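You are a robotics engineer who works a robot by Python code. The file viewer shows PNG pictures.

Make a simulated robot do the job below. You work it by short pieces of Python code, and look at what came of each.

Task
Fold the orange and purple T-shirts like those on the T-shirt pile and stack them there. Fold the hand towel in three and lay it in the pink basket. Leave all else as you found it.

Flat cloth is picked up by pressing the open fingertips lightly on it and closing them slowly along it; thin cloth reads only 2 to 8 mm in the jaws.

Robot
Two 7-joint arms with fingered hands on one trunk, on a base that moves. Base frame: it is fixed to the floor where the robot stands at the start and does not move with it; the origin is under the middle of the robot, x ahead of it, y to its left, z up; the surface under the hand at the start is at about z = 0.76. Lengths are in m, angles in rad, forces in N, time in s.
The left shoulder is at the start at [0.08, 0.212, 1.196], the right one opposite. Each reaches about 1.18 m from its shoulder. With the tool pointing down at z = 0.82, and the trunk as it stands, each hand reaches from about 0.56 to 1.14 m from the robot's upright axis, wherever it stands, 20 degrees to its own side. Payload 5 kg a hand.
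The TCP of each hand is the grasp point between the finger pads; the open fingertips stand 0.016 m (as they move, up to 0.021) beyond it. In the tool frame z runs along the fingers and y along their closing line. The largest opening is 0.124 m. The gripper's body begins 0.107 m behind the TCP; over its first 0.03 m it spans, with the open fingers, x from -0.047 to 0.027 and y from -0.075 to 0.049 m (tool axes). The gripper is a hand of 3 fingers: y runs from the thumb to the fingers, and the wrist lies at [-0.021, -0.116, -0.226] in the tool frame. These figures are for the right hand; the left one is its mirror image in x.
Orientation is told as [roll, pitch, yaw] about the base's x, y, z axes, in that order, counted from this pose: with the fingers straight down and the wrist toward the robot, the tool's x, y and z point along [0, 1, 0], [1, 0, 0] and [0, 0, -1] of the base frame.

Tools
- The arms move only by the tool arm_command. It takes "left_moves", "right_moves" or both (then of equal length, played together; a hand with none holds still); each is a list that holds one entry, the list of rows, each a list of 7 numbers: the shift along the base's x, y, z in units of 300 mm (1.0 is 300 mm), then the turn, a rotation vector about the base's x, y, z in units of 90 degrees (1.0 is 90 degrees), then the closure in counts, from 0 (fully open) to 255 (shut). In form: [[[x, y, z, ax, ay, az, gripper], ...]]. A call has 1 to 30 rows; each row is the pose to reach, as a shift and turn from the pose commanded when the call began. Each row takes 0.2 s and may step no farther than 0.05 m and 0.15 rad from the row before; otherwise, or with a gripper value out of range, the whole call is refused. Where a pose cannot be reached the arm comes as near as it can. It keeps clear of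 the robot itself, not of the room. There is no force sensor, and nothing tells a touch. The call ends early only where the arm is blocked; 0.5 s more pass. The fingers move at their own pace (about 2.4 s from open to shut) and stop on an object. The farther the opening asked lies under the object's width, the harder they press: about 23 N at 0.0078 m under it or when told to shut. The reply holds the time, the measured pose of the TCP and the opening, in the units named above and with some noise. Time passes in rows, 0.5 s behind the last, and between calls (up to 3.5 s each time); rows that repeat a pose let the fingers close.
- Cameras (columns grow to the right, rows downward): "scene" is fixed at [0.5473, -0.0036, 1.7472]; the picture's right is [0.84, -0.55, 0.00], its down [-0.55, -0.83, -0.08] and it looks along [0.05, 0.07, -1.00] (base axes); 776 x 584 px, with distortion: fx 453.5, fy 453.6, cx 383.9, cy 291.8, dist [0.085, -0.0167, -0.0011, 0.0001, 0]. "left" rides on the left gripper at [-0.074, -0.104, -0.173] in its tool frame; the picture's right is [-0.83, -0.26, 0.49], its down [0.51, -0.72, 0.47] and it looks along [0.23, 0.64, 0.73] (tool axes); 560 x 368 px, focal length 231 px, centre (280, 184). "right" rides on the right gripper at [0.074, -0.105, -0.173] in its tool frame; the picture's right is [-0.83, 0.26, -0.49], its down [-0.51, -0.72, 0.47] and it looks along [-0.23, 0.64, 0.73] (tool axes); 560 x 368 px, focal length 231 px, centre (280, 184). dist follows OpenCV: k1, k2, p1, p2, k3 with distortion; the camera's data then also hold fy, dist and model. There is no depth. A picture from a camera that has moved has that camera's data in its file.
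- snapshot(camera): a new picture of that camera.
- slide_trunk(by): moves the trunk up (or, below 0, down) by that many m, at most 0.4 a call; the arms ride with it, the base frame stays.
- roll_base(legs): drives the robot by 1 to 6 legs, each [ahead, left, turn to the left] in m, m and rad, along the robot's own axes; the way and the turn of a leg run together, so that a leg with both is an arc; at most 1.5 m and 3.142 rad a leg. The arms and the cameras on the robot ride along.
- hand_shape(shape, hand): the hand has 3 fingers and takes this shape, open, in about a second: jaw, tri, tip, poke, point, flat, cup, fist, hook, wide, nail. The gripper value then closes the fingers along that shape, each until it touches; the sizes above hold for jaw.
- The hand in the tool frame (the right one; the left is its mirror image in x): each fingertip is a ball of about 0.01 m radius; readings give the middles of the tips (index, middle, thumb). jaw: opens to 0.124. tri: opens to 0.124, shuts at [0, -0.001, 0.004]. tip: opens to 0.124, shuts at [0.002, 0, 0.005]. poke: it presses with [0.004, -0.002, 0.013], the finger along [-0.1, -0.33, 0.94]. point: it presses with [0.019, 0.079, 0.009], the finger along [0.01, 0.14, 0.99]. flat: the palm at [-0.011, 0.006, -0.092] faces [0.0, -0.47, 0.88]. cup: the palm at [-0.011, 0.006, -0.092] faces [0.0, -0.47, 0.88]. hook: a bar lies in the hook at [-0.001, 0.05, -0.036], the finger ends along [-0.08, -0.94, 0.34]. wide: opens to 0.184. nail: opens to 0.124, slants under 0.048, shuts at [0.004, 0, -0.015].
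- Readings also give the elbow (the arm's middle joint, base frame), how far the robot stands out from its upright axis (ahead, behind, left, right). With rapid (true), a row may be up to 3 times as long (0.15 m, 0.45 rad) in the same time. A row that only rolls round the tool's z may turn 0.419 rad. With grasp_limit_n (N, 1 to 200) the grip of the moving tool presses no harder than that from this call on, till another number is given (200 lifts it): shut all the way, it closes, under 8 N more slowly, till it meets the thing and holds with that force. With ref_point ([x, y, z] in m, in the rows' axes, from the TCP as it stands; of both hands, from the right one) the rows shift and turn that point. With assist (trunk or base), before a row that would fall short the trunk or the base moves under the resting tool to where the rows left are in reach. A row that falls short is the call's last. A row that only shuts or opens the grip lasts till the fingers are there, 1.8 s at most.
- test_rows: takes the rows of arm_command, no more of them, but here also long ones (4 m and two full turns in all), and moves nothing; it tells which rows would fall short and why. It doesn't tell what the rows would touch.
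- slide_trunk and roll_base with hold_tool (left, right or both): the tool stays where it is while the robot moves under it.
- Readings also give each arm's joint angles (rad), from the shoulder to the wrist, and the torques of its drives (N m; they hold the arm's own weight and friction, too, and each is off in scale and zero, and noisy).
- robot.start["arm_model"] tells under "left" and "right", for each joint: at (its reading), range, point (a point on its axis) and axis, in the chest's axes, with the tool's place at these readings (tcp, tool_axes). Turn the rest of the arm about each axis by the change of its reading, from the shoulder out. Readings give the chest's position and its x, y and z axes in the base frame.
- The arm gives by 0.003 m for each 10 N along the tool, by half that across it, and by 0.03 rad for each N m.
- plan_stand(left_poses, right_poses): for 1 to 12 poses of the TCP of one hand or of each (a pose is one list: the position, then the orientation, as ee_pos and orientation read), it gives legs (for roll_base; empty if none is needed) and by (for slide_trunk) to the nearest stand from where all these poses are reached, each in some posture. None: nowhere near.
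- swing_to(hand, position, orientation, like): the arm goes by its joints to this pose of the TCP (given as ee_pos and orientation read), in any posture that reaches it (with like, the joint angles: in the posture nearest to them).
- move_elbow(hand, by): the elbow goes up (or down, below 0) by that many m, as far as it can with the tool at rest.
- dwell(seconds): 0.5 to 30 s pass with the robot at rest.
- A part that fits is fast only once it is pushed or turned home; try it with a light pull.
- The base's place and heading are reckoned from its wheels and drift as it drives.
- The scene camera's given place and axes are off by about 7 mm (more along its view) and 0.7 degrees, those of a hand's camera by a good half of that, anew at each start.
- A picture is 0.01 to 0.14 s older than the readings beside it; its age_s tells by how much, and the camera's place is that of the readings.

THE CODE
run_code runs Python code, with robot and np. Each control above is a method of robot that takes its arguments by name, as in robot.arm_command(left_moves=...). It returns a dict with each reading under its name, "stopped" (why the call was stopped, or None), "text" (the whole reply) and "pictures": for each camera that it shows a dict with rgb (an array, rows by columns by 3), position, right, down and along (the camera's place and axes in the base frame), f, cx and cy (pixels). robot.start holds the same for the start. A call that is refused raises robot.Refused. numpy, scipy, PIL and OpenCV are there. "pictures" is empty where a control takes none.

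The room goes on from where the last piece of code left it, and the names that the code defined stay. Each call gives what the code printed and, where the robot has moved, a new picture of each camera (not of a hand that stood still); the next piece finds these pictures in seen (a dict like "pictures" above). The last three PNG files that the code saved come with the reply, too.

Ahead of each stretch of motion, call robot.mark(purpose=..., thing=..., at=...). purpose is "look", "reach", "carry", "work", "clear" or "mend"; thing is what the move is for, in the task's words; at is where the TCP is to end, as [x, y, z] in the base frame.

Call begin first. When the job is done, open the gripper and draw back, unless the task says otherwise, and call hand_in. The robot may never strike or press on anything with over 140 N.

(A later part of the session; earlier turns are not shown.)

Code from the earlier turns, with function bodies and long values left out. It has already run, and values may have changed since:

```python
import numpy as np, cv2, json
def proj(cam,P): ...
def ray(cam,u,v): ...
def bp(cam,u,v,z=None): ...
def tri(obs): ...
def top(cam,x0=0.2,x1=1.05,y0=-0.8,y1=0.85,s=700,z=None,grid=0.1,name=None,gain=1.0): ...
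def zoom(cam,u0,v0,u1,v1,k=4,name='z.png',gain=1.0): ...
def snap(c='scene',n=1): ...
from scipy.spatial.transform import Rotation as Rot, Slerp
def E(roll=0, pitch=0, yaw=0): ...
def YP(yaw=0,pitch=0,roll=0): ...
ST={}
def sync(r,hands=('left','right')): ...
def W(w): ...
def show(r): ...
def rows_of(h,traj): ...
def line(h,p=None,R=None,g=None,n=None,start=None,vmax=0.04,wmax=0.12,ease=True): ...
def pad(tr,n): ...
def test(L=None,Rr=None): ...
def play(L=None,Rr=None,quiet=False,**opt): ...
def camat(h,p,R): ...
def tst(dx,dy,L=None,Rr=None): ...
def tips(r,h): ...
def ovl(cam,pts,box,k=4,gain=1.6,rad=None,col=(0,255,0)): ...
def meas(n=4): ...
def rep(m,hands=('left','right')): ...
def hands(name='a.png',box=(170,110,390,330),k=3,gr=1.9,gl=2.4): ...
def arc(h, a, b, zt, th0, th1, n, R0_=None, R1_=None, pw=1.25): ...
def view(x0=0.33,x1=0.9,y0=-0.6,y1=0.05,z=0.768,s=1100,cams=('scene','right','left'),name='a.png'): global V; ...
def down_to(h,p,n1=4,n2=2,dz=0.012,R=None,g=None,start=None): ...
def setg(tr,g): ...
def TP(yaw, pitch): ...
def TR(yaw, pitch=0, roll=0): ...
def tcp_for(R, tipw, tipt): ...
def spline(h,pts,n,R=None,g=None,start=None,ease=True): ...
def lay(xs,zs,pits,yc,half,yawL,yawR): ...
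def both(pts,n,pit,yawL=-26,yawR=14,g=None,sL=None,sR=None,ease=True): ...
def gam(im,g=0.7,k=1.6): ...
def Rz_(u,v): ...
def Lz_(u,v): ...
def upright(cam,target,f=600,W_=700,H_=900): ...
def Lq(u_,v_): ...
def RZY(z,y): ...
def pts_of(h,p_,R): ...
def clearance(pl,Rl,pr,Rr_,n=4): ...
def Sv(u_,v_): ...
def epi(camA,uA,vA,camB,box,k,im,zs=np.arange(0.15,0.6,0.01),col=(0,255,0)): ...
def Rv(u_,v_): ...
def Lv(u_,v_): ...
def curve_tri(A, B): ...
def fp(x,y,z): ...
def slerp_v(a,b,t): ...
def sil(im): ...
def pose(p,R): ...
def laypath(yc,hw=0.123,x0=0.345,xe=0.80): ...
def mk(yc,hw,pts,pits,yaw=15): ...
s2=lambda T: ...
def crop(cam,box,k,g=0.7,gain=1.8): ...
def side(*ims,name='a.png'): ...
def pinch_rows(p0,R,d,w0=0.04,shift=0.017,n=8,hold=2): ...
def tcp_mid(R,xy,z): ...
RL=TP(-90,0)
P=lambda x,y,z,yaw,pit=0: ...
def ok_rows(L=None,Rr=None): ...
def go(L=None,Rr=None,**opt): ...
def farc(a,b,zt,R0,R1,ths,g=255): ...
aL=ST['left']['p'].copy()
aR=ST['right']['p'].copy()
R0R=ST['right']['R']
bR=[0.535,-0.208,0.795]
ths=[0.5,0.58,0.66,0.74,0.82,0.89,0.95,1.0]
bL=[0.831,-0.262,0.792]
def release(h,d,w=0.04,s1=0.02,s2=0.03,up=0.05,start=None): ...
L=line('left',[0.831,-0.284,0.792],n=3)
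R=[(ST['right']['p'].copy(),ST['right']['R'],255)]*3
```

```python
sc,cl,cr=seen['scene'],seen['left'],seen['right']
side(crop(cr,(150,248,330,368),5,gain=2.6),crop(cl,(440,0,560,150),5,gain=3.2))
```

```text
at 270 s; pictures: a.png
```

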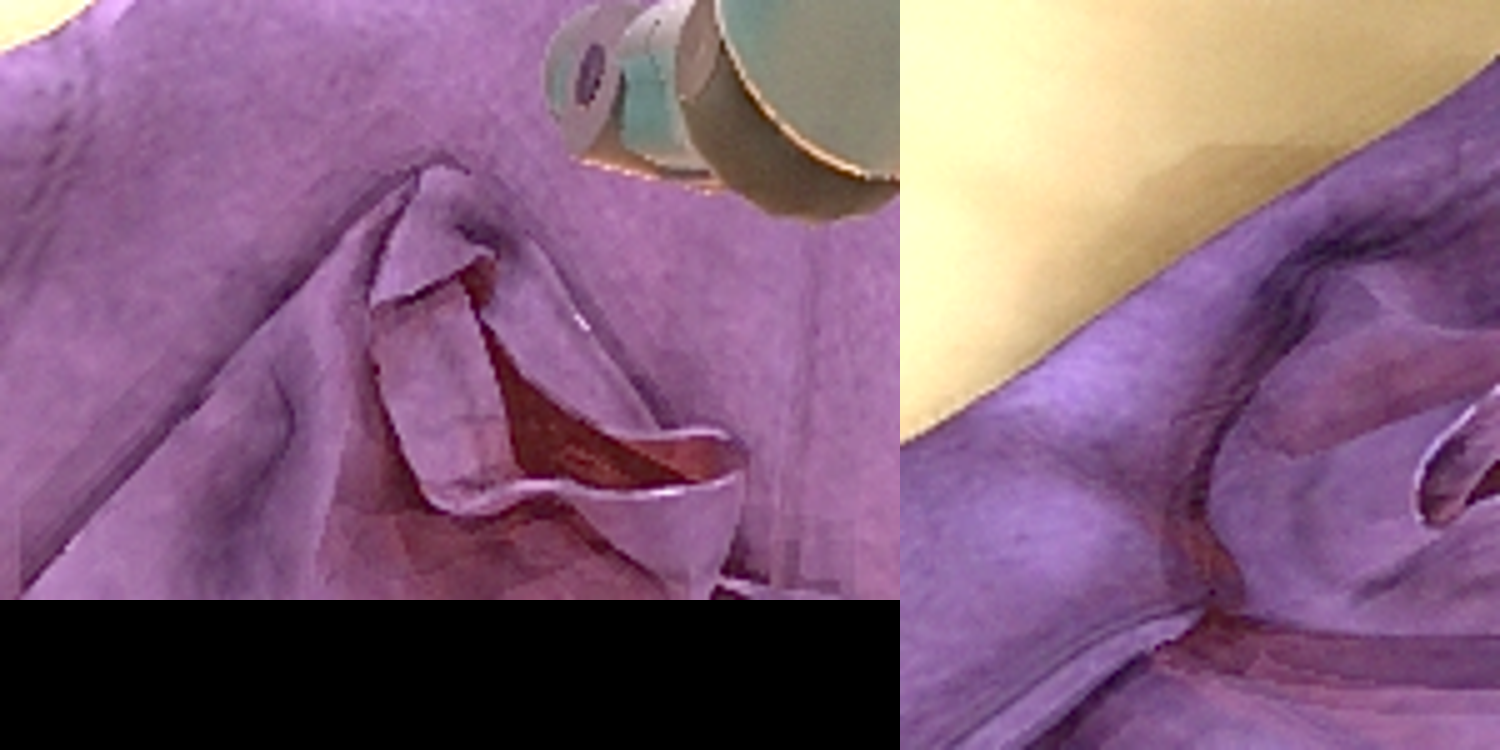

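```python
print(tri([(cr,299,340),(cl,544.5,102)]))
for z in (0.78,0.79,0.80): print(z,[np.round(bp(cr,150+u/5,248+v/5,z)[:2],3) for u,v in [(430,170),(375,305),(490,255),(460,512),(530,480),(745,460),(660,430),(690,595)]])
print([np.round(bp(cl,440+u/5,v/5,0.775)[:2],3) for u,v in [(310,600),(320,420),(420,270),(600,630)]])
```

```text
(array([ 0.59302222, -0.2269795 ,  0.80658115]), [0.0022, 0.0022])
0.78 [array([ 0.527, -0.191]), array([ 0.525, -0.217]), array([ 0.544, -0.202]), array([ 0.551, -0.243]), array([ 0.563, -0.235]), array([ 0.609, -0.222]), array([ 0.588, -0.221]), array([ 0.601, -0.245])]
0.79 [array([ 0.524, -0.194]), array([ 0.522, -0.218]), array([ 0.54 , -0.204]), array([ 0.547, -0.243]), array([ 0.559, -0.236]), array([ 0.603, -0.223]), array([ 0.583, -0.223]), array([ 0.595, -0.245])]
0.8 [array([ 0.521, -0.197]), array([ 0.519, -0.22 ]), array([ 0.537, -0.206]), array([ 0.543, -0.244]), array([ 0.554, -0.237]), array([ 0.596, -0.224]), array([ 0.577, -0.224]), array([ 0.589, -0.246])]
[array([ 0.602, -0.25 ]), array([ 0.57 , -0.285]), array([ 0.534, -0.306]), array([ 0.581, -0.219])]
at 270 s; pictures: none, as the robot has not moved
```

```python
robot.mark(purpose='work',thing='purple T-shirt right sleeve',at=[0.56,-0.16,0.795])
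RR=TP(88,0); gc=W(0.014)
R=spline('right',[[0.547,-0.22,0.848],[0.555,-0.278,0.83],[0.556,-0.283,0.803]],8,R=RR,g=gc)
R+=[(np.array(p),RR,gc) for p in [(0.557,-0.268,0.796),(0.559,-0.245,0.794),(0.561,-0.22,0.793),(0.563,-0.195,0.792),(0.564,-0.172,0.792),(0.564,-0.155,0.798)]]
R+=spline('right',[[0.56,-0.11,0.835],[0.553,-0.04,0.84]],7,R=TP(80,0),g=W(0.04),start=R[-1])
L=line('left',[0.835,-0.075,0.835],n=12)
print(len(R))
r=go(L,R)
view(0.38,0.93,-0.40,0.10,0.772,1100)
```

```text
21
t 275.0 stopped None
  left [ 0.8357 -0.0748  0.8346] [  0.1   0.2 -90. ] w 0.0386 cmd [ 0.835 -0.075  0.835] q [1.681, 0.454, -0.908, 0.881, 1.606, -1.482, -1.292] elb [0.4224, 0.1305, 1.0389]
  right [ 0.554  -0.0404  0.8391] [ 0.   0.4 79.9] w 0.0373 cmd [ 0.553 -0.04   0.84 ] q [1.438, 0.204, -1.068, 1.747, 1.037, -1.319, -0.145] elb [0.3916, -0.5403, 0.921]
at 275 s; pictures: scene, right, left, a.png
```

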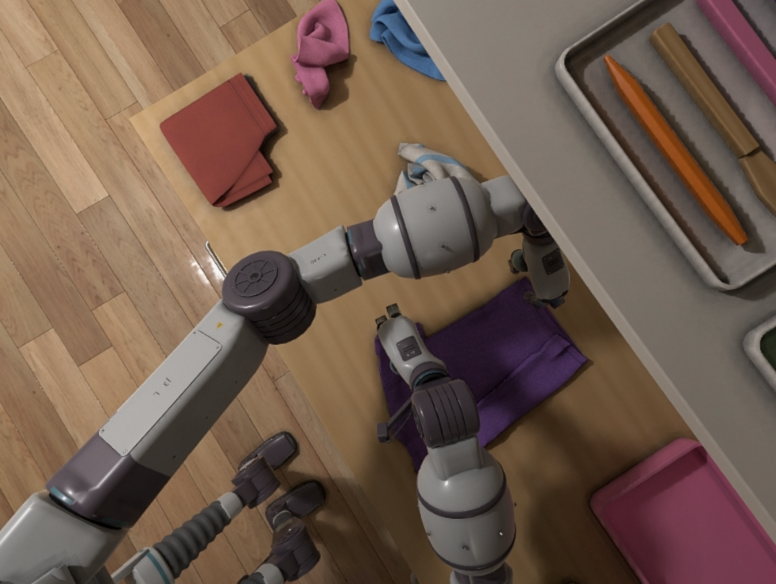

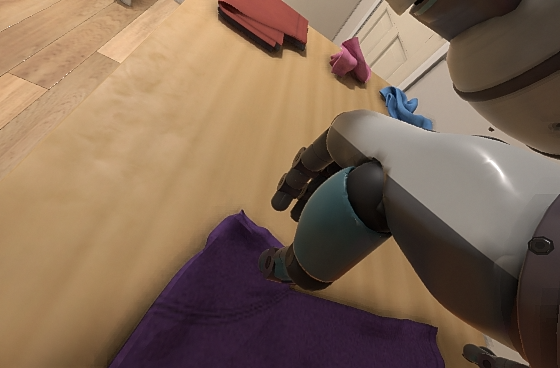

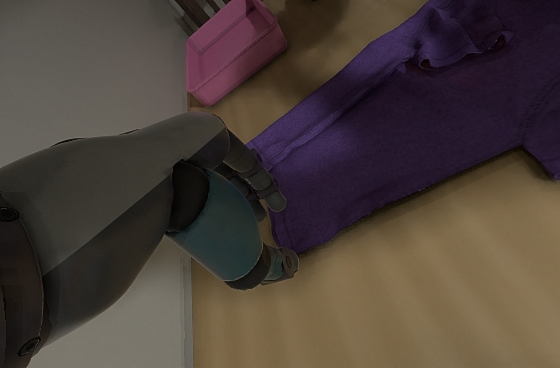

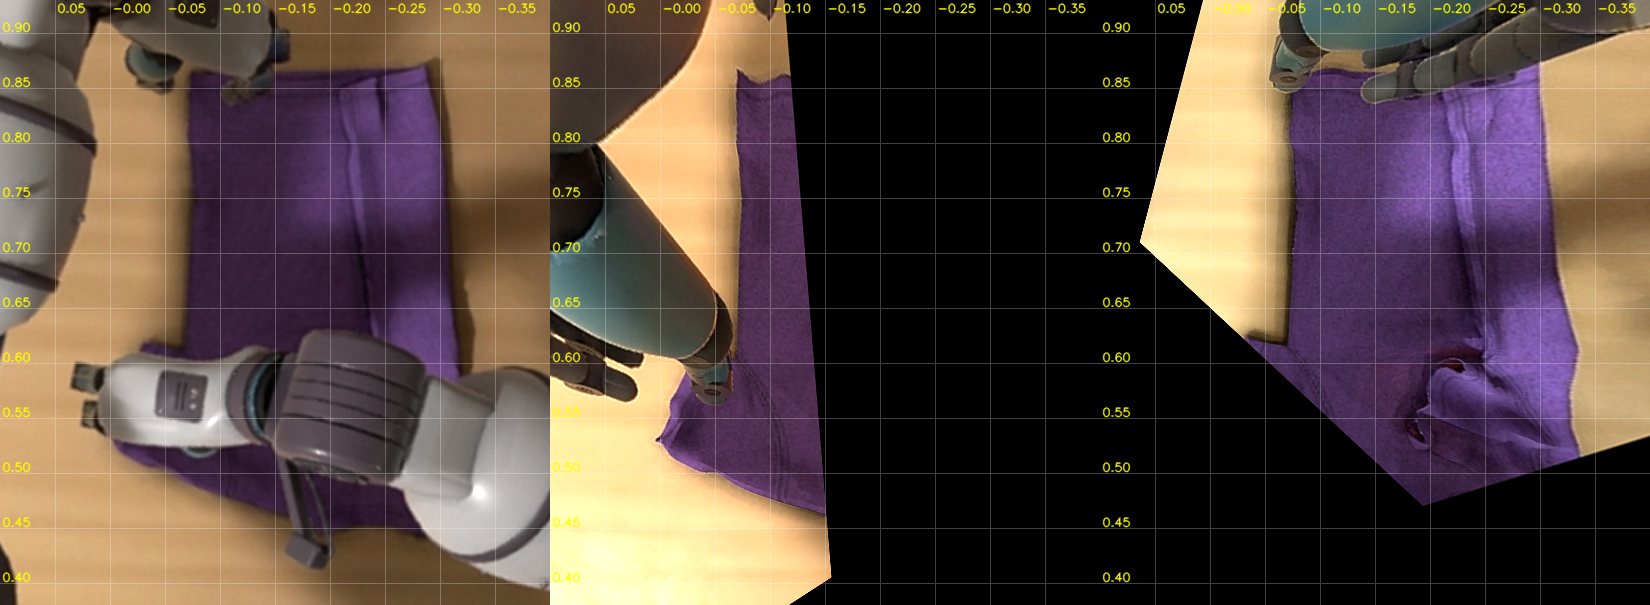

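```python
robot.mark(purpose='reach',thing='purple T-shirt left side',at=[0.547,-0.029,0.775])
RR=TP(76,0); pL=np.array([0.836,-0.076,0.775]); pR=np.array([0.551,-0.013,0.775])
L=down_to('left',pL,n1=3,n2=2,R=RL,g=W(0.04))+pinch_rows(pL,RL,[0,-1],hold=2)
R=down_to('right',pR,n1=3,n2=2,R=RR,g=W(0.04))+pinch_rows(pR,RR,[-0.24,-0.97],hold=2)
r=go(L,R)
robot.mark(purpose='work',thing='purple T-shirt left side fold',at=[0.547,-0.255,0.803])
aL=ST['left']['p'].copy(); aR=ST['right']['p'].copy()
bL=[0.836,-0.160,0.792]; bR=[0.547,-0.255,0.803]
ths=[0.04,0.11,0.19,0.27,0.35,0.42]
L=farc(aL,bL,0.812,RL,RL,ths); R=farc(aR,bR,0.88,RR,TP(98,0),ths)
r=go(L,R)
side(crop(snap('left'),(210,130,380,300),4,gain=2.5),crop(snap('right'),(210,130,380,300),4))
```

```text
t 278.5 stopped None
  left [ 0.836  -0.0951  0.7767] [  0.1   0.1 -90. ] w 0.0084 cmd [ 0.836 -0.093  0.775] q [1.63, 0.403, -0.904, 0.815, 1.573, -1.428, -1.347] elb [0.4201, 0.1101, 1.0147]
  right [ 0.5455 -0.03    0.7779] [-0.1  0.1 76.4] w 0.0 cmd [ 0.5469 -0.0295  0.775 ] q [1.368, 0.202, -1.119, 1.719, 0.934, -1.232, -0.101] elb [0.3708, -0.5431, 0.8954]
t 281.1 stopped None
  left [ 0.8357 -0.1191  0.8081] [ -0.1   0.1 -90. ] w 0.0018 cmd [ 0.836  -0.1182  0.8089] q [1.651, 0.394, -0.897, 0.869, 1.56, -1.445, -1.272] elb [0.4291, 0.105, 1.0212]
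  right [ 0.5483 -0.1143  0.8714] [ 0.1 -0.1 85.2] w 0.0 cmd [ 0.5469 -0.1142  0.8732] q [1.45, 0.337, -1.005, 1.85, 1.196, -1.363, -0.258] elb [0.3882, -0.6075, 0.9368]
at 281 s; pictures: scene, right, left, a.png
```

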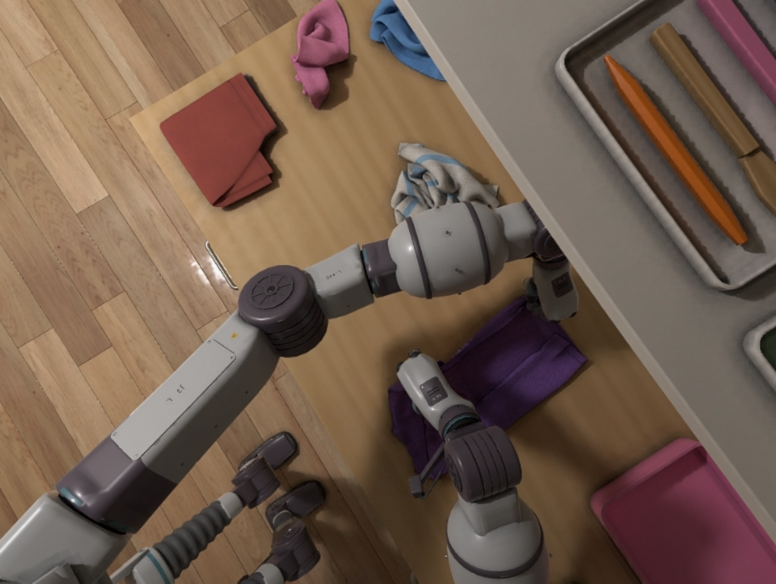

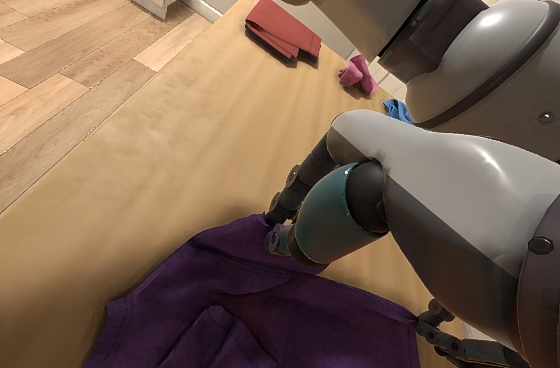

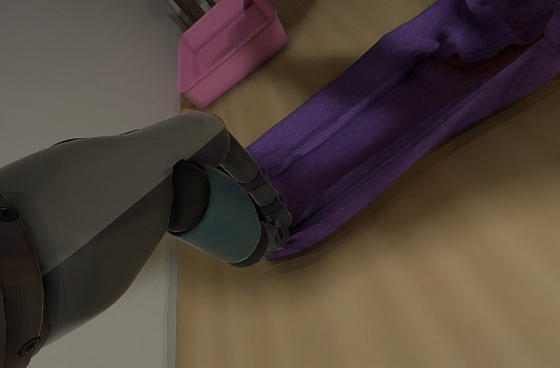

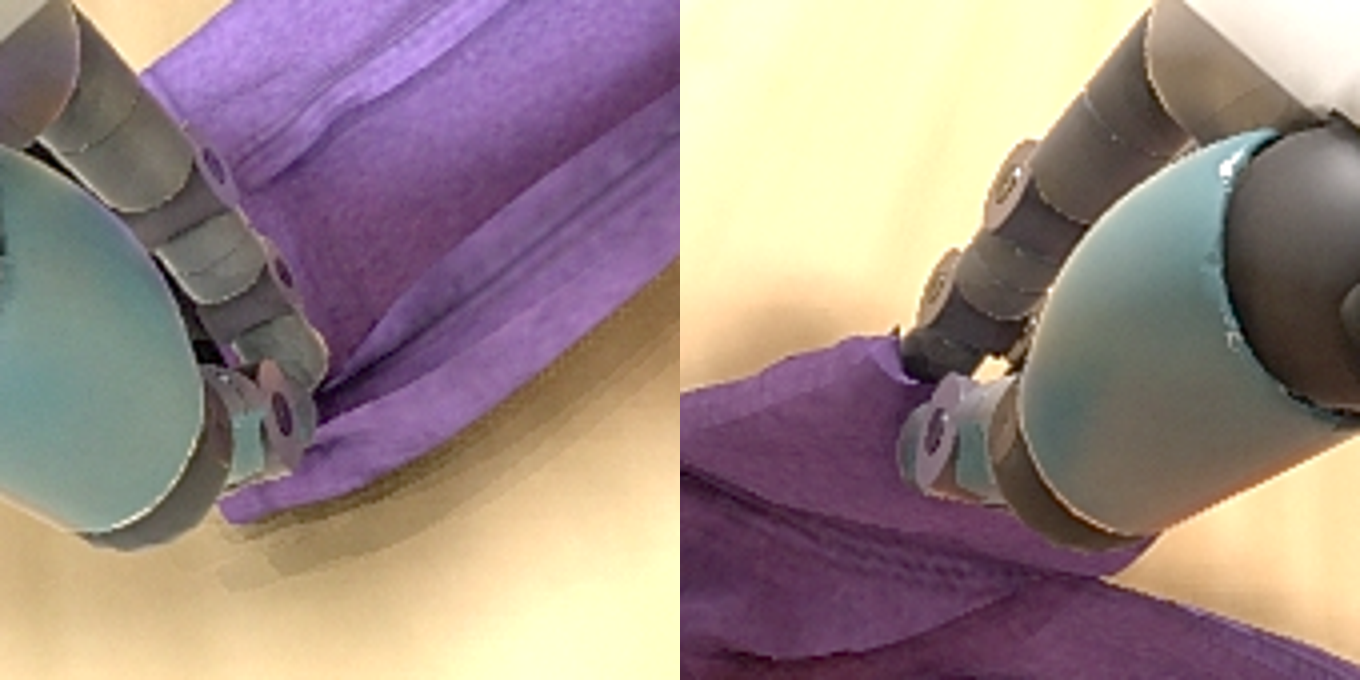

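```python
ths=[0.5,0.58,0.66,0.74,0.82,0.89,0.95,1.0]
bL=[0.836,-0.168,0.794]
L=farc(aL,bL,0.814,RL,RL,ths); R=farc(aR,bR,0.88,RR,TP(98,0),ths)
r=go(L,R)
view(0.38,0.93,-0.42,0.03,0.775,1200)
```

```text
t 284.2 stopped None
  left [ 0.8369 -0.1684  0.7947] [  0.    0.1 -90. ] w 0.002 cmd [ 0.836 -0.168  0.794] q [1.649, 0.339, -0.927, 0.857, 1.548, -1.398, -1.241] elb [0.4319, 0.081, 1.0181]
  right [ 0.5495 -0.2557  0.8019] [-0.2  0.1 98. ] w 0.0 cmd [ 0.547 -0.255  0.803] q [1.344, 0.572, -0.955, 1.847, 1.415, -1.349, -0.709] elb [0.3264, -0.7117, 0.9242]
at 285 s; pictures: scene, right, left, a.png
```

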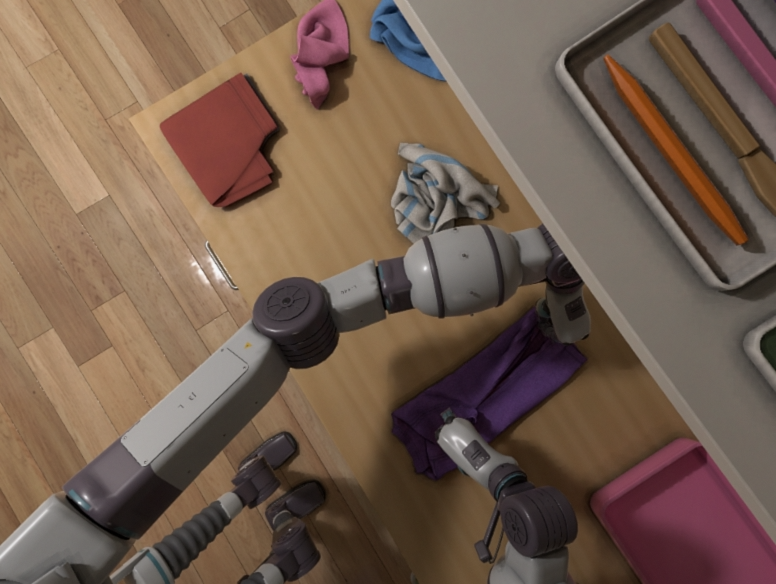

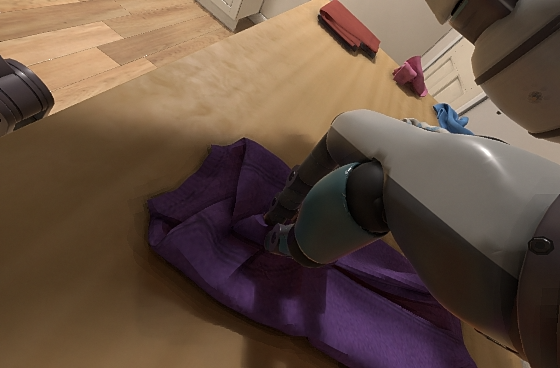

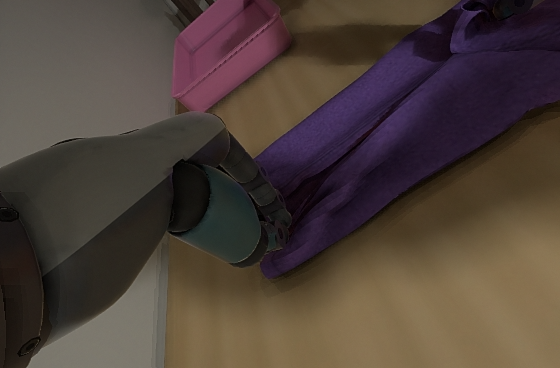

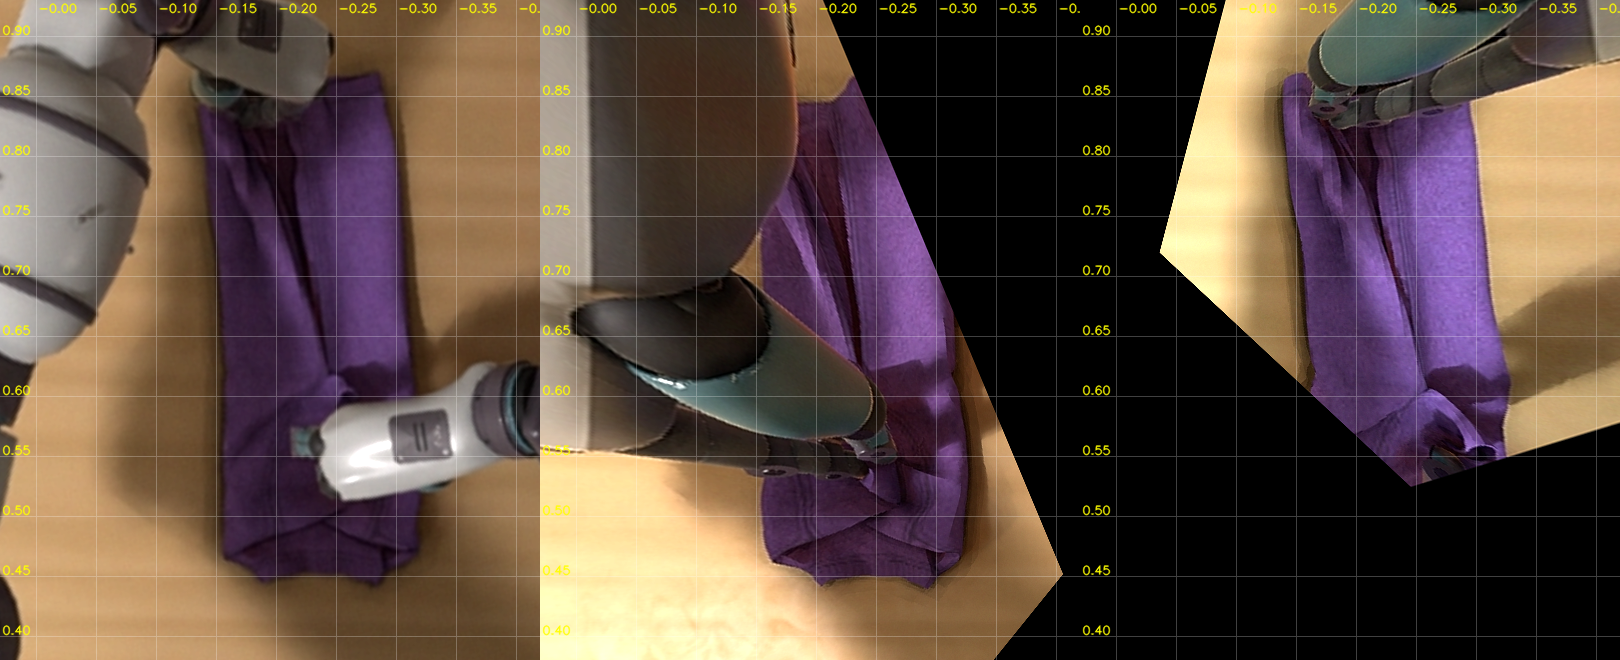

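```python
robot.mark(purpose='clear',thing='purple T-shirt',at=[0.547,-0.32,0.853])
r=go(release('left',[0,-1],s2=0.032),release('right',[0,-1],s2=0.042))
view(0.38,0.93,-0.42,0.03,0.775,1200)
```

```text
t 287.1 stopped None
  left [ 0.8361 -0.2276  0.843 ] [  0.    0.2 -90. ] w 0.039 cmd [ 0.836 -0.225  0.844] q [1.696, 0.288, -0.941, 0.902, 1.532, -1.407, -1.129] elb [0.446, 0.057, 1.0354]
  right [ 0.5501 -0.3222  0.853 ] [-0.2  0.1 98. ] w 0.0371 cmd [ 0.547 -0.322  0.853] q [1.363, 0.688, -0.871, 1.908, 1.527, -1.412, -0.737] elb [0.3075, -0.7614, 0.9557]
at 287 s; pictures: scene, right, left, a.png
```

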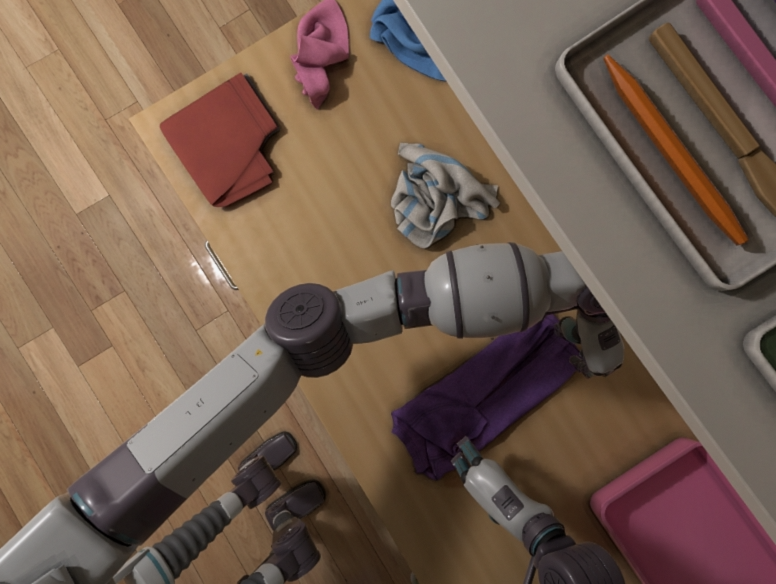

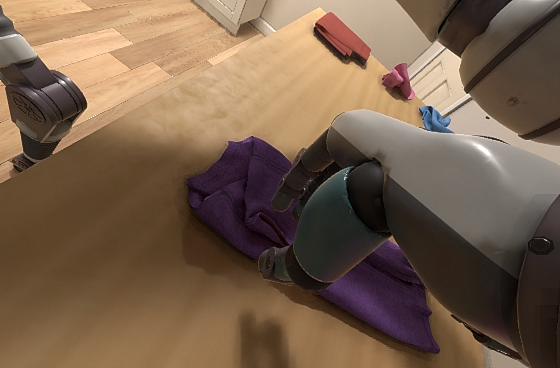

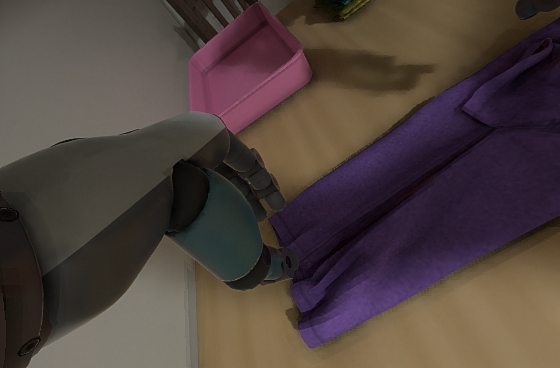

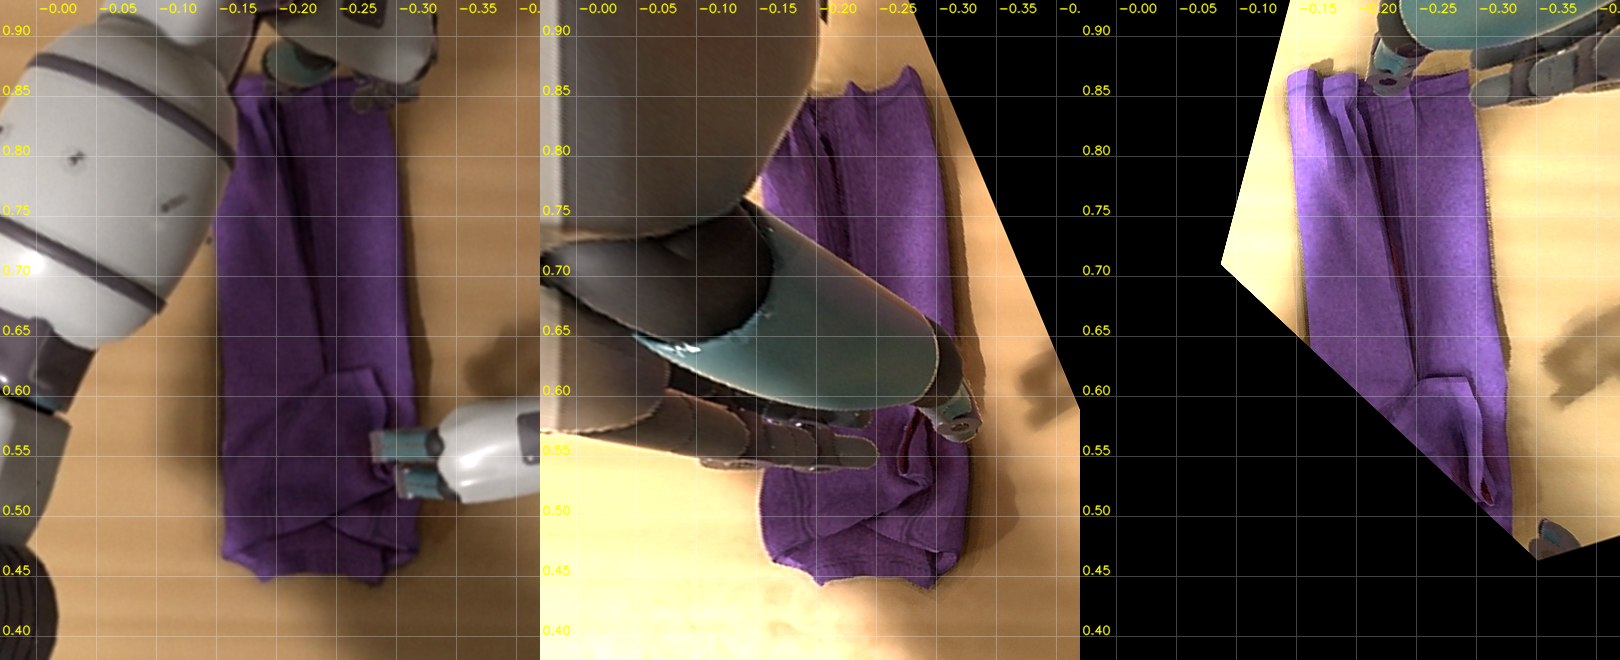

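```python
for yw in (18,20,23,26):
    print(yw,clearance(np.array([0.855,-0.159,0.777]),TP(-yw,0),np.array([0.855,-0.269,0.777]),TP(yw,0)))
robot.mark(purpose='reach',thing='purple T-shirt hem',at=[0.855,-0.214,0.777])
RL=TP(-21,0); RR=TP(21,0)
L=spline('left',[[0.845,-0.17,0.862],[0.855,-0.157,0.83]],14,R=RL,g=W(0.04))
R=spline('right',[[0.66,-0.345,0.875],[0.80,-0.32,0.86],[0.855,-0.271,0.83]],14,R=RR,g=W(0.04))
print([np.round(clearance(a[0],a[1],b[0],b[1]),3) if np.isscalar(clearance(a[0],a[1],b[0],b[1])) else clearance(a[0],a[1],b[0],b[1]) for a,b in zip(L,R)][6:])
```

```text
[(0.034, 'cam', 'cam'), (0.085, 'knuckle', 'knuckle'), (0.123, 'knuckle', 'palm'), (0.123, 'palm', 'knuckle')]
18 None
[(0.043, 'cam', 'cam'), (0.083, 'knuckle', 'knuckle'), (0.121, 'knuckle', 'palm'), (0.121, 'palm', 'knuckle')]
20 None
[(0.056, 'cam', 'cam'), (0.079, 'knuckle', 'knuckle'), (0.119, 'knuckle', 'palm'), (0.119, 'palm', 'knuckle')]
23 None
[(0.069, 'cam', 'cam'), (0.075, 'knuckle', 'knuckle'), (0.117, 'knuckle', 'palm'), (0.117, 'palm', 'knuckle')]
26 None
[(0.27, 'cam', 'knuckle'), (0.28, 'knuckle', 'palm'), (0.282, 'knuckle', 'knuckle'), (0.288, 'cam', 'palm')]
[(0.27, 'cam', 'knuckle'), (0.28, 'knuckle', 'palm'), (0.282, 'knuckle', 'knuckle'), (0.288, 'cam', 'palm')]
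[(0.254, 'cam', 'knuckle'), (0.266, 'knuckle', 'knuckle'), (0.27, 'knuckle', 'palm'), (0.278, 'cam', 'palm')]
[(0.254, 'cam', 'knuckle'), (0.266, 'knuckle', 'knuckle'), (0.27, 'knuckle', 'palm'), (0.278, 'cam', 'palm')]
[(0.237, 'cam', 'knuckle'), (0.247, 'knuckle', 'knuckle'), (0.26, 'knuckle', 'palm'), (0.263, 'palm', 'knuckle')]
[(0.237, 'cam', 'knuckle'), (0.247, 'knuckle', 'knuckle'), (0.26, 'knuckle', 'palm'), (0.263, 'palm', 'knuckle')]
[(0.221, 'cam', 'knuckle'), (0.227, 'knuckle', 'knuckle'), (0.242, 'palm', 'knuckle'), (0.249, 'knuckle', 'palm')]
[(0.221, 'cam', 'knuckle'), (0.227, 'knuckle', 'knuckle'), (0.242, 'palm', 'knuckle'), (0.249, 'knuckle', 'palm')]
[(0.206, 'knuckle', 'knuckle'), (0.207, 'cam', 'knuckle'), (0.222, 'palm', 'knuckle'), (0.23, 'thumbbase', 'knuckle')]
[(0.206, 'knuckle', 'knuckle'), (0.207, 'cam', 'knuckle'), (0.222, 'palm', 'knuckle'), (0.23, 'thumbbase', 'knuckle')]
[(0.185, 'knuckle', 'knuckle'), (0.197, 'cam', 'knuckle'), (0.202, 'palm', 'knuckle'), (0.214, 'thumbbase', 'knuckle')]
[(0.185, 'knuckle', 'knuckle'), (0.197, 'cam', 'knuckle'), (0.202, 'palm', 'knuckle'), (0.214, 'thumbbase', 'knuckle')]
[(0.165, 'knuckle', 'knuckle'), (0.185, 'palm', 'knuckle'), (0.192, 'cam', 'knuckle'), (0.2, 'thumbbase', 'knuckle')]
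[(0.165, 'knuckle', 'knuckle'), (0.185, 'palm', 'knuckle'), (0.192, 'cam', 'knuckle'), (0.2, 'thumbbase', 'knuckle')]
[(0.147, 'knuckle', 'knuckle'), (0.17, 'palm', 'knuckle'), (0.189, 'thumbbase', 'knuckle'), (0.19, 'cam', 'knuckle')]
[(0.147, 'knuckle', 'knuckle'), (0.17, 'palm', 'knuckle'), (0.189, 'thumbbase', 'knuckle'), (0.19, 'cam', 'knuckle')]
[(0.132, 'knuckle', 'knuckle'), (0.159, 'palm', 'knuckle'), (0.181, 'thumbbase', 'knuckle'), (0.181, 'thumbmid', 'knuckle')]
[(0.132, 'knuckle', 'knuckle'), (0.159, 'palm', 'knuckle'), (0.181, 'thumbbase', 'knuckle'), (0.181, 'thumbmid', 'knuckle')]
[(0.119, 'knuckle', 'knuckle'), (0.149, 'palm', 'knuckle'), (0.173, 'knuckle', 'palm'), (0.174, 'thumbmid', 'knuckle')]
[(0.119, 'knuckle', 'knuckle'), (0.149, 'palm', 'knuckle'), (0.173, 'knuckle', 'palm'), (0.174, 'thumbmid', 'knuckle')]
[(0.108, 'knuckle', 'knuckle'), (0.14, 'palm', 'knuckle'), (0.141, 'cam', 'cam'), (0.159, 'knuckle', 'palm')]
[(0.108, 'knuckle', 'knuckle'), (0.14, 'palm', 'knuckle'), (0.141, 'cam', 'cam'), (0.159, 'knuckle', 'palm')]
[(0.098, 'knuckle', 'knuckle'), (0.105, 'cam', 'cam'), (0.133, 'palm', 'knuckle'), (0.145, 'knuckle', 'palm')]
[(0.098, 'knuckle', 'knuckle'), (0.105, 'cam', 'cam'), (0.133, 'palm', 'knuckle'), (0.145, 'knuckle', 'palm')]
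[(0.074, 'cam', 'cam'), (0.091, 'knuckle', 'knuckle'), (0.127, 'palm', 'knuckle'), (0.134, 'knuckle', 'palm')]
[(0.074, 'cam', 'cam'), (0.091, 'knuckle', 'knuckle'), (0.127, 'palm', 'knuckle'), (0.134, 'knuckle', 'palm')]
[(0.051, 'cam', 'cam'), (0.085, 'knuckle', 'knuckle'), (0.124, 'knuckle', 'palm'), (0.124, 'palm', 'knuckle')]
[(0.051, 'cam', 'cam'), (0.085, 'knuckle', 'knuckle'), (0.124, 'knuckle', 'palm'), (0.124, 'palm', 'knuckle')]
[None, None, None, None, None, None, None, None]
at 287 s; pictures: none, as the robot has not moved
```

```python
RL=TP(-23,0); RR=TP(23,0)
L=spline('left',[[0.845,-0.17,0.862],[0.855,-0.158,0.825]],15,R=RL,g=W(0.04))
R=spline('right',[[0.66,-0.345,0.875],[0.80,-0.32,0.86],[0.855,-0.27,0.825]],15,R=RR,g=W(0.04))
r=go(L,R)
view(0.70,0.95,-0.36,-0.08,0.773,2000)
```

```text
t 290.5 stopped None
  left [ 0.8552 -0.1584  0.8241] [ -0.1   0.1 -23. ] w 0.039 cmd [ 0.855 -0.158  0.825] q [1.567, 0.506, -0.991, 1.347, 0.878, -1.112, 0.291] elb [0.3958, 0.1517, 0.9956]
  right [ 0.8562 -0.2706  0.8242] [ 0.  -0.1 23.1] w 0.037 cmd [ 0.855 -0.27   0.825] q [1.539, 0.319, -0.923, 1.293, 0.724, -1.185, 0.326] elb [0.4122, -0.5999, 0.9721]
at 291 s; pictures: scene, right, left, a.png
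```

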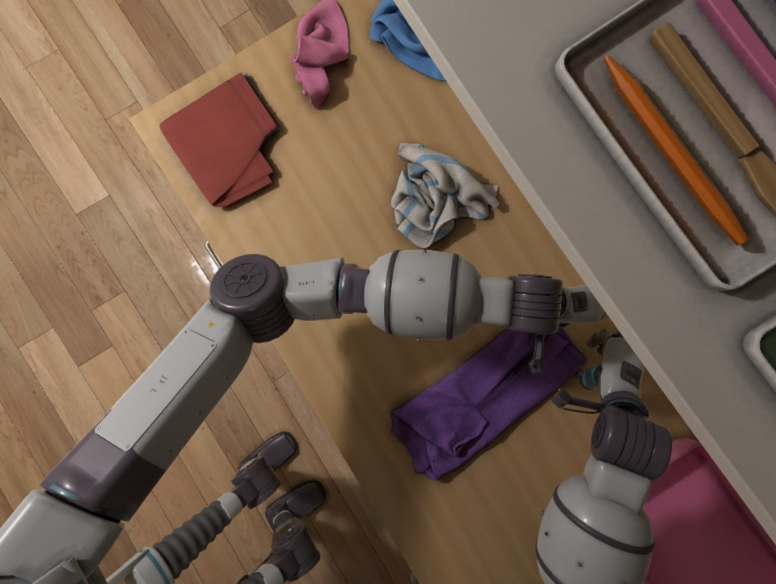

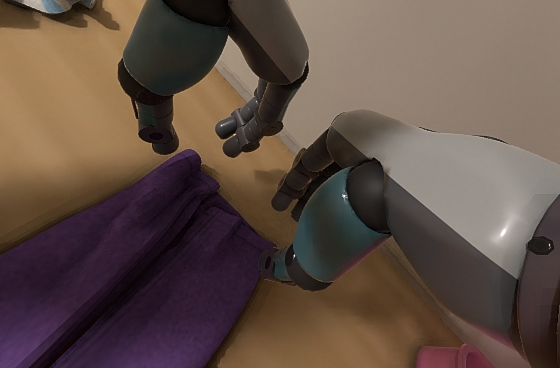

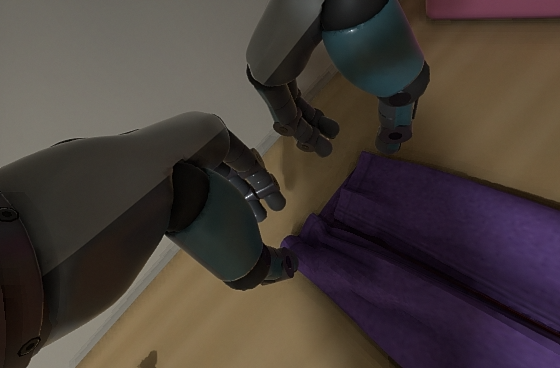

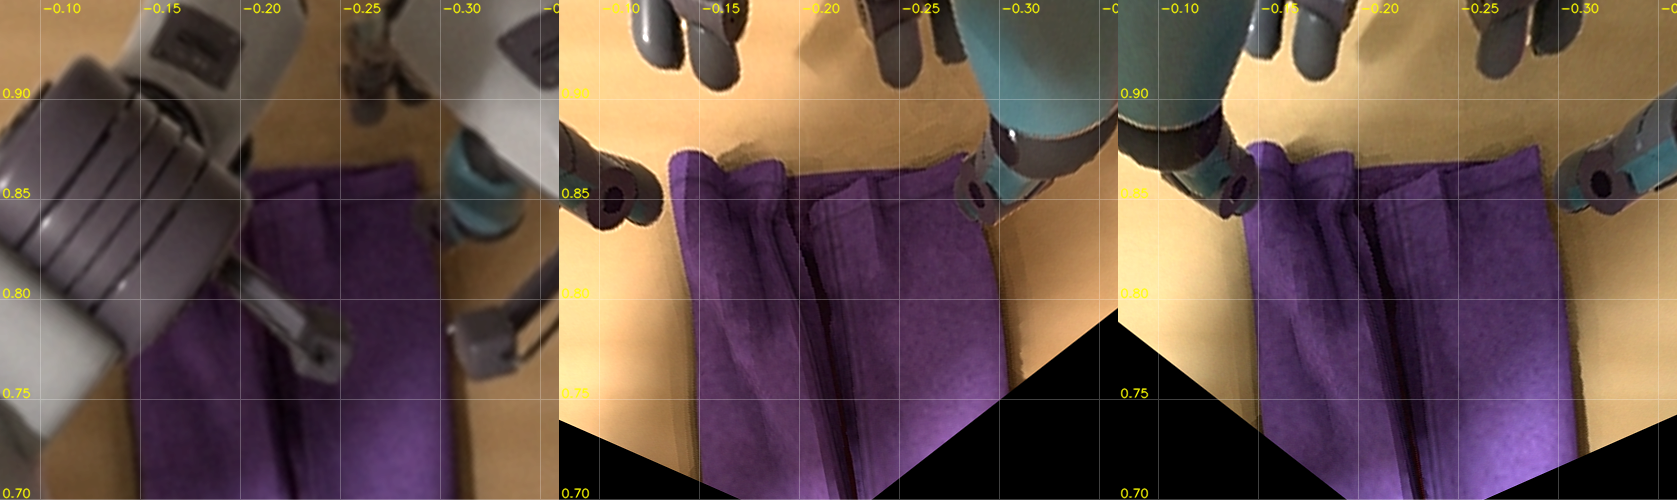

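```python
pL=np.array([0.855,-0.163,0.777]); pR=np.array([0.855,-0.272,0.777])
L=down_to('left',pL,n1=2,n2=2,R=RL,g=W(0.04))+pinch_rows(pL,RL,[-1,0.05],hold=2)
R=down_to('right',pR,n1=2,n2=2,R=RR,g=W(0.04))+pinch_rows(pR,RR,[-1,-0.05],hold=2)
r=go(L,R)
robot.mark(purpose='work',thing='purple T-shirt half fold',at=[0.487,-0.239,0.80])
aL=ST['left']['p'].copy(); aR=ST['right']['p'].copy()
bL=[0.487,-0.183,0.802]; bR=[0.487,-0.295,0.802]
ths=[0.025,0.07,0.13,0.19,0.25]
L=farc(aL,bL,0.925,RL,TP(-26,-30),ths); R=farc(aR,bR,0.925,RR,TP(20,-30),ths)
r=go(L,R)
side(crop(snap('left'),(200,90,460,330),3,gain=2.5),crop(snap('right'),(100,90,360,330),3))
```

```text
t 293.8 stopped None
  left [ 0.839  -0.1654  0.7773] [ -0.1   0.1 -23.1] w 0.0134 cmd [ 0.838  -0.1622  0.777 ] q [1.497, 0.513, -0.997, 1.372, 0.829, -1.068, 0.312] elb [0.3764, 0.1557, 0.9706]
  right [ 0.8389 -0.2734  0.7769] [ 0.1  0.  23.3] w 0.0119 cmd [ 0.838  -0.2728  0.777 ] q [1.478, 0.34, -0.944, 1.318, 0.693, -1.133, 0.347] elb [0.395, -0.607, 0.9459]
t 296.2 stopped None
  left [ 0.7864 -0.1652  0.8722] [ -0.1  -7.2 -23.8] w 0.0055 cmd [ 0.7866 -0.1652  0.8716] q [1.491, 0.646, -0.953, 1.689, 0.785, -1.117, 0.463] elb [0.3489, 0.2126, 0.9866]
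  right [ 0.7867 -0.2775  0.8718] [-0.3 -7.6 22.4] w 0.009 cmd [ 0.7866 -0.2761  0.8716] q [1.449, 0.454, -0.895, 1.656, 0.621, -1.229, 0.501] elb [0.3721, -0.6573, 0.9462]
at 296 s; pictures: scene, right, left, a.png
```

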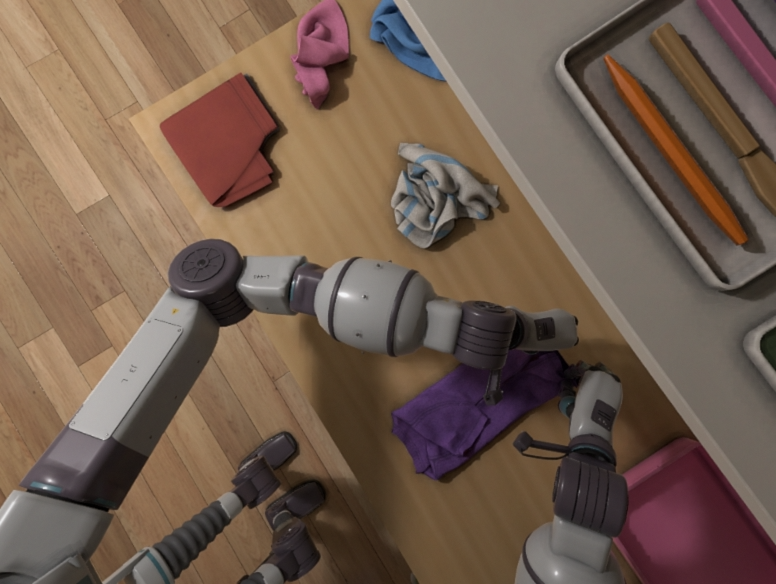

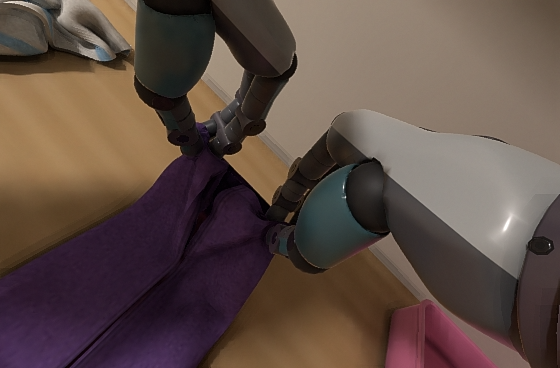

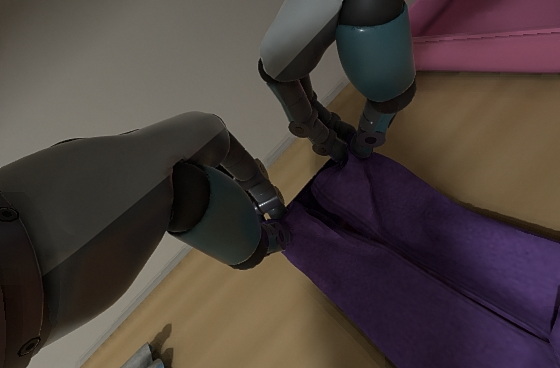

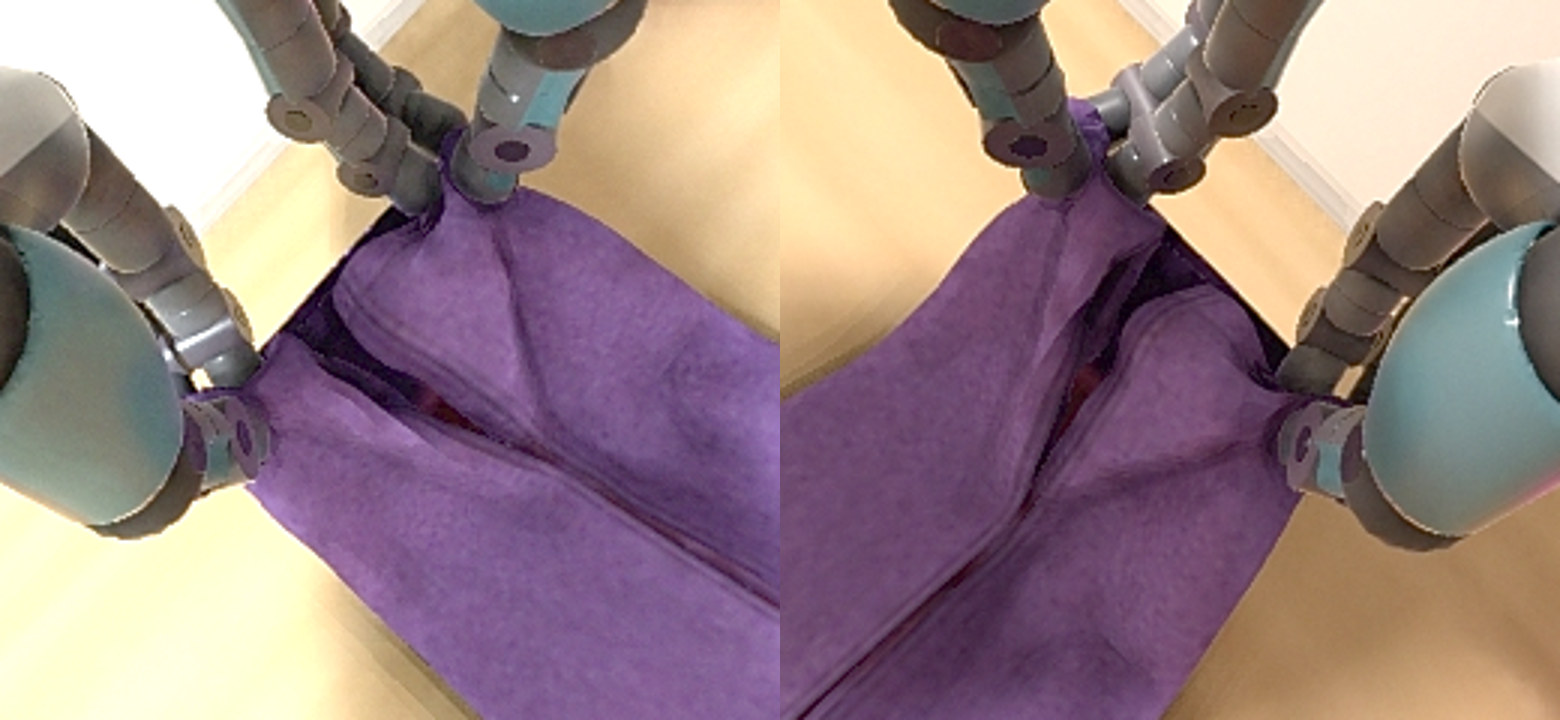

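```python
bL=[0.482,-0.184,0.803]; bR=[0.482,-0.294,0.803]
ths=[0.30,0.365,0.43,0.495,0.56,0.625,0.69,0.755,0.82,0.88,0.935,0.975,1.0]
L=farc(aL,bL,0.925,RL,TP(-26,-30),ths); R=farc(aR,bR,0.925,RR,TP(20,-30),ths)
r=go(L,R)
view(0.38,0.75,-0.38,-0.08,0.785,1800)
```

```text
t 300.0 stopped None
  left [ 0.4827 -0.1838  0.8015] [  0.3 -30.1 -26. ] w 0.0058 cmd [ 0.482 -0.184  0.803] q [0.782, 0.965, -0.909, 2.431, -0.161, -0.874, 1.035] elb [0.107, 0.3278, 0.917]
  right [ 0.4832 -0.2945  0.8017] [ -0.3 -29.9  20.3] w 0.0064 cmd [ 0.482 -0.294  0.803] q [0.799, 0.775, -0.962, 2.423, -0.251, -1.084, 0.997] elb [0.1236, -0.7882, 0.8531]
at 300 s; pictures: scene, right, left, a.png
```

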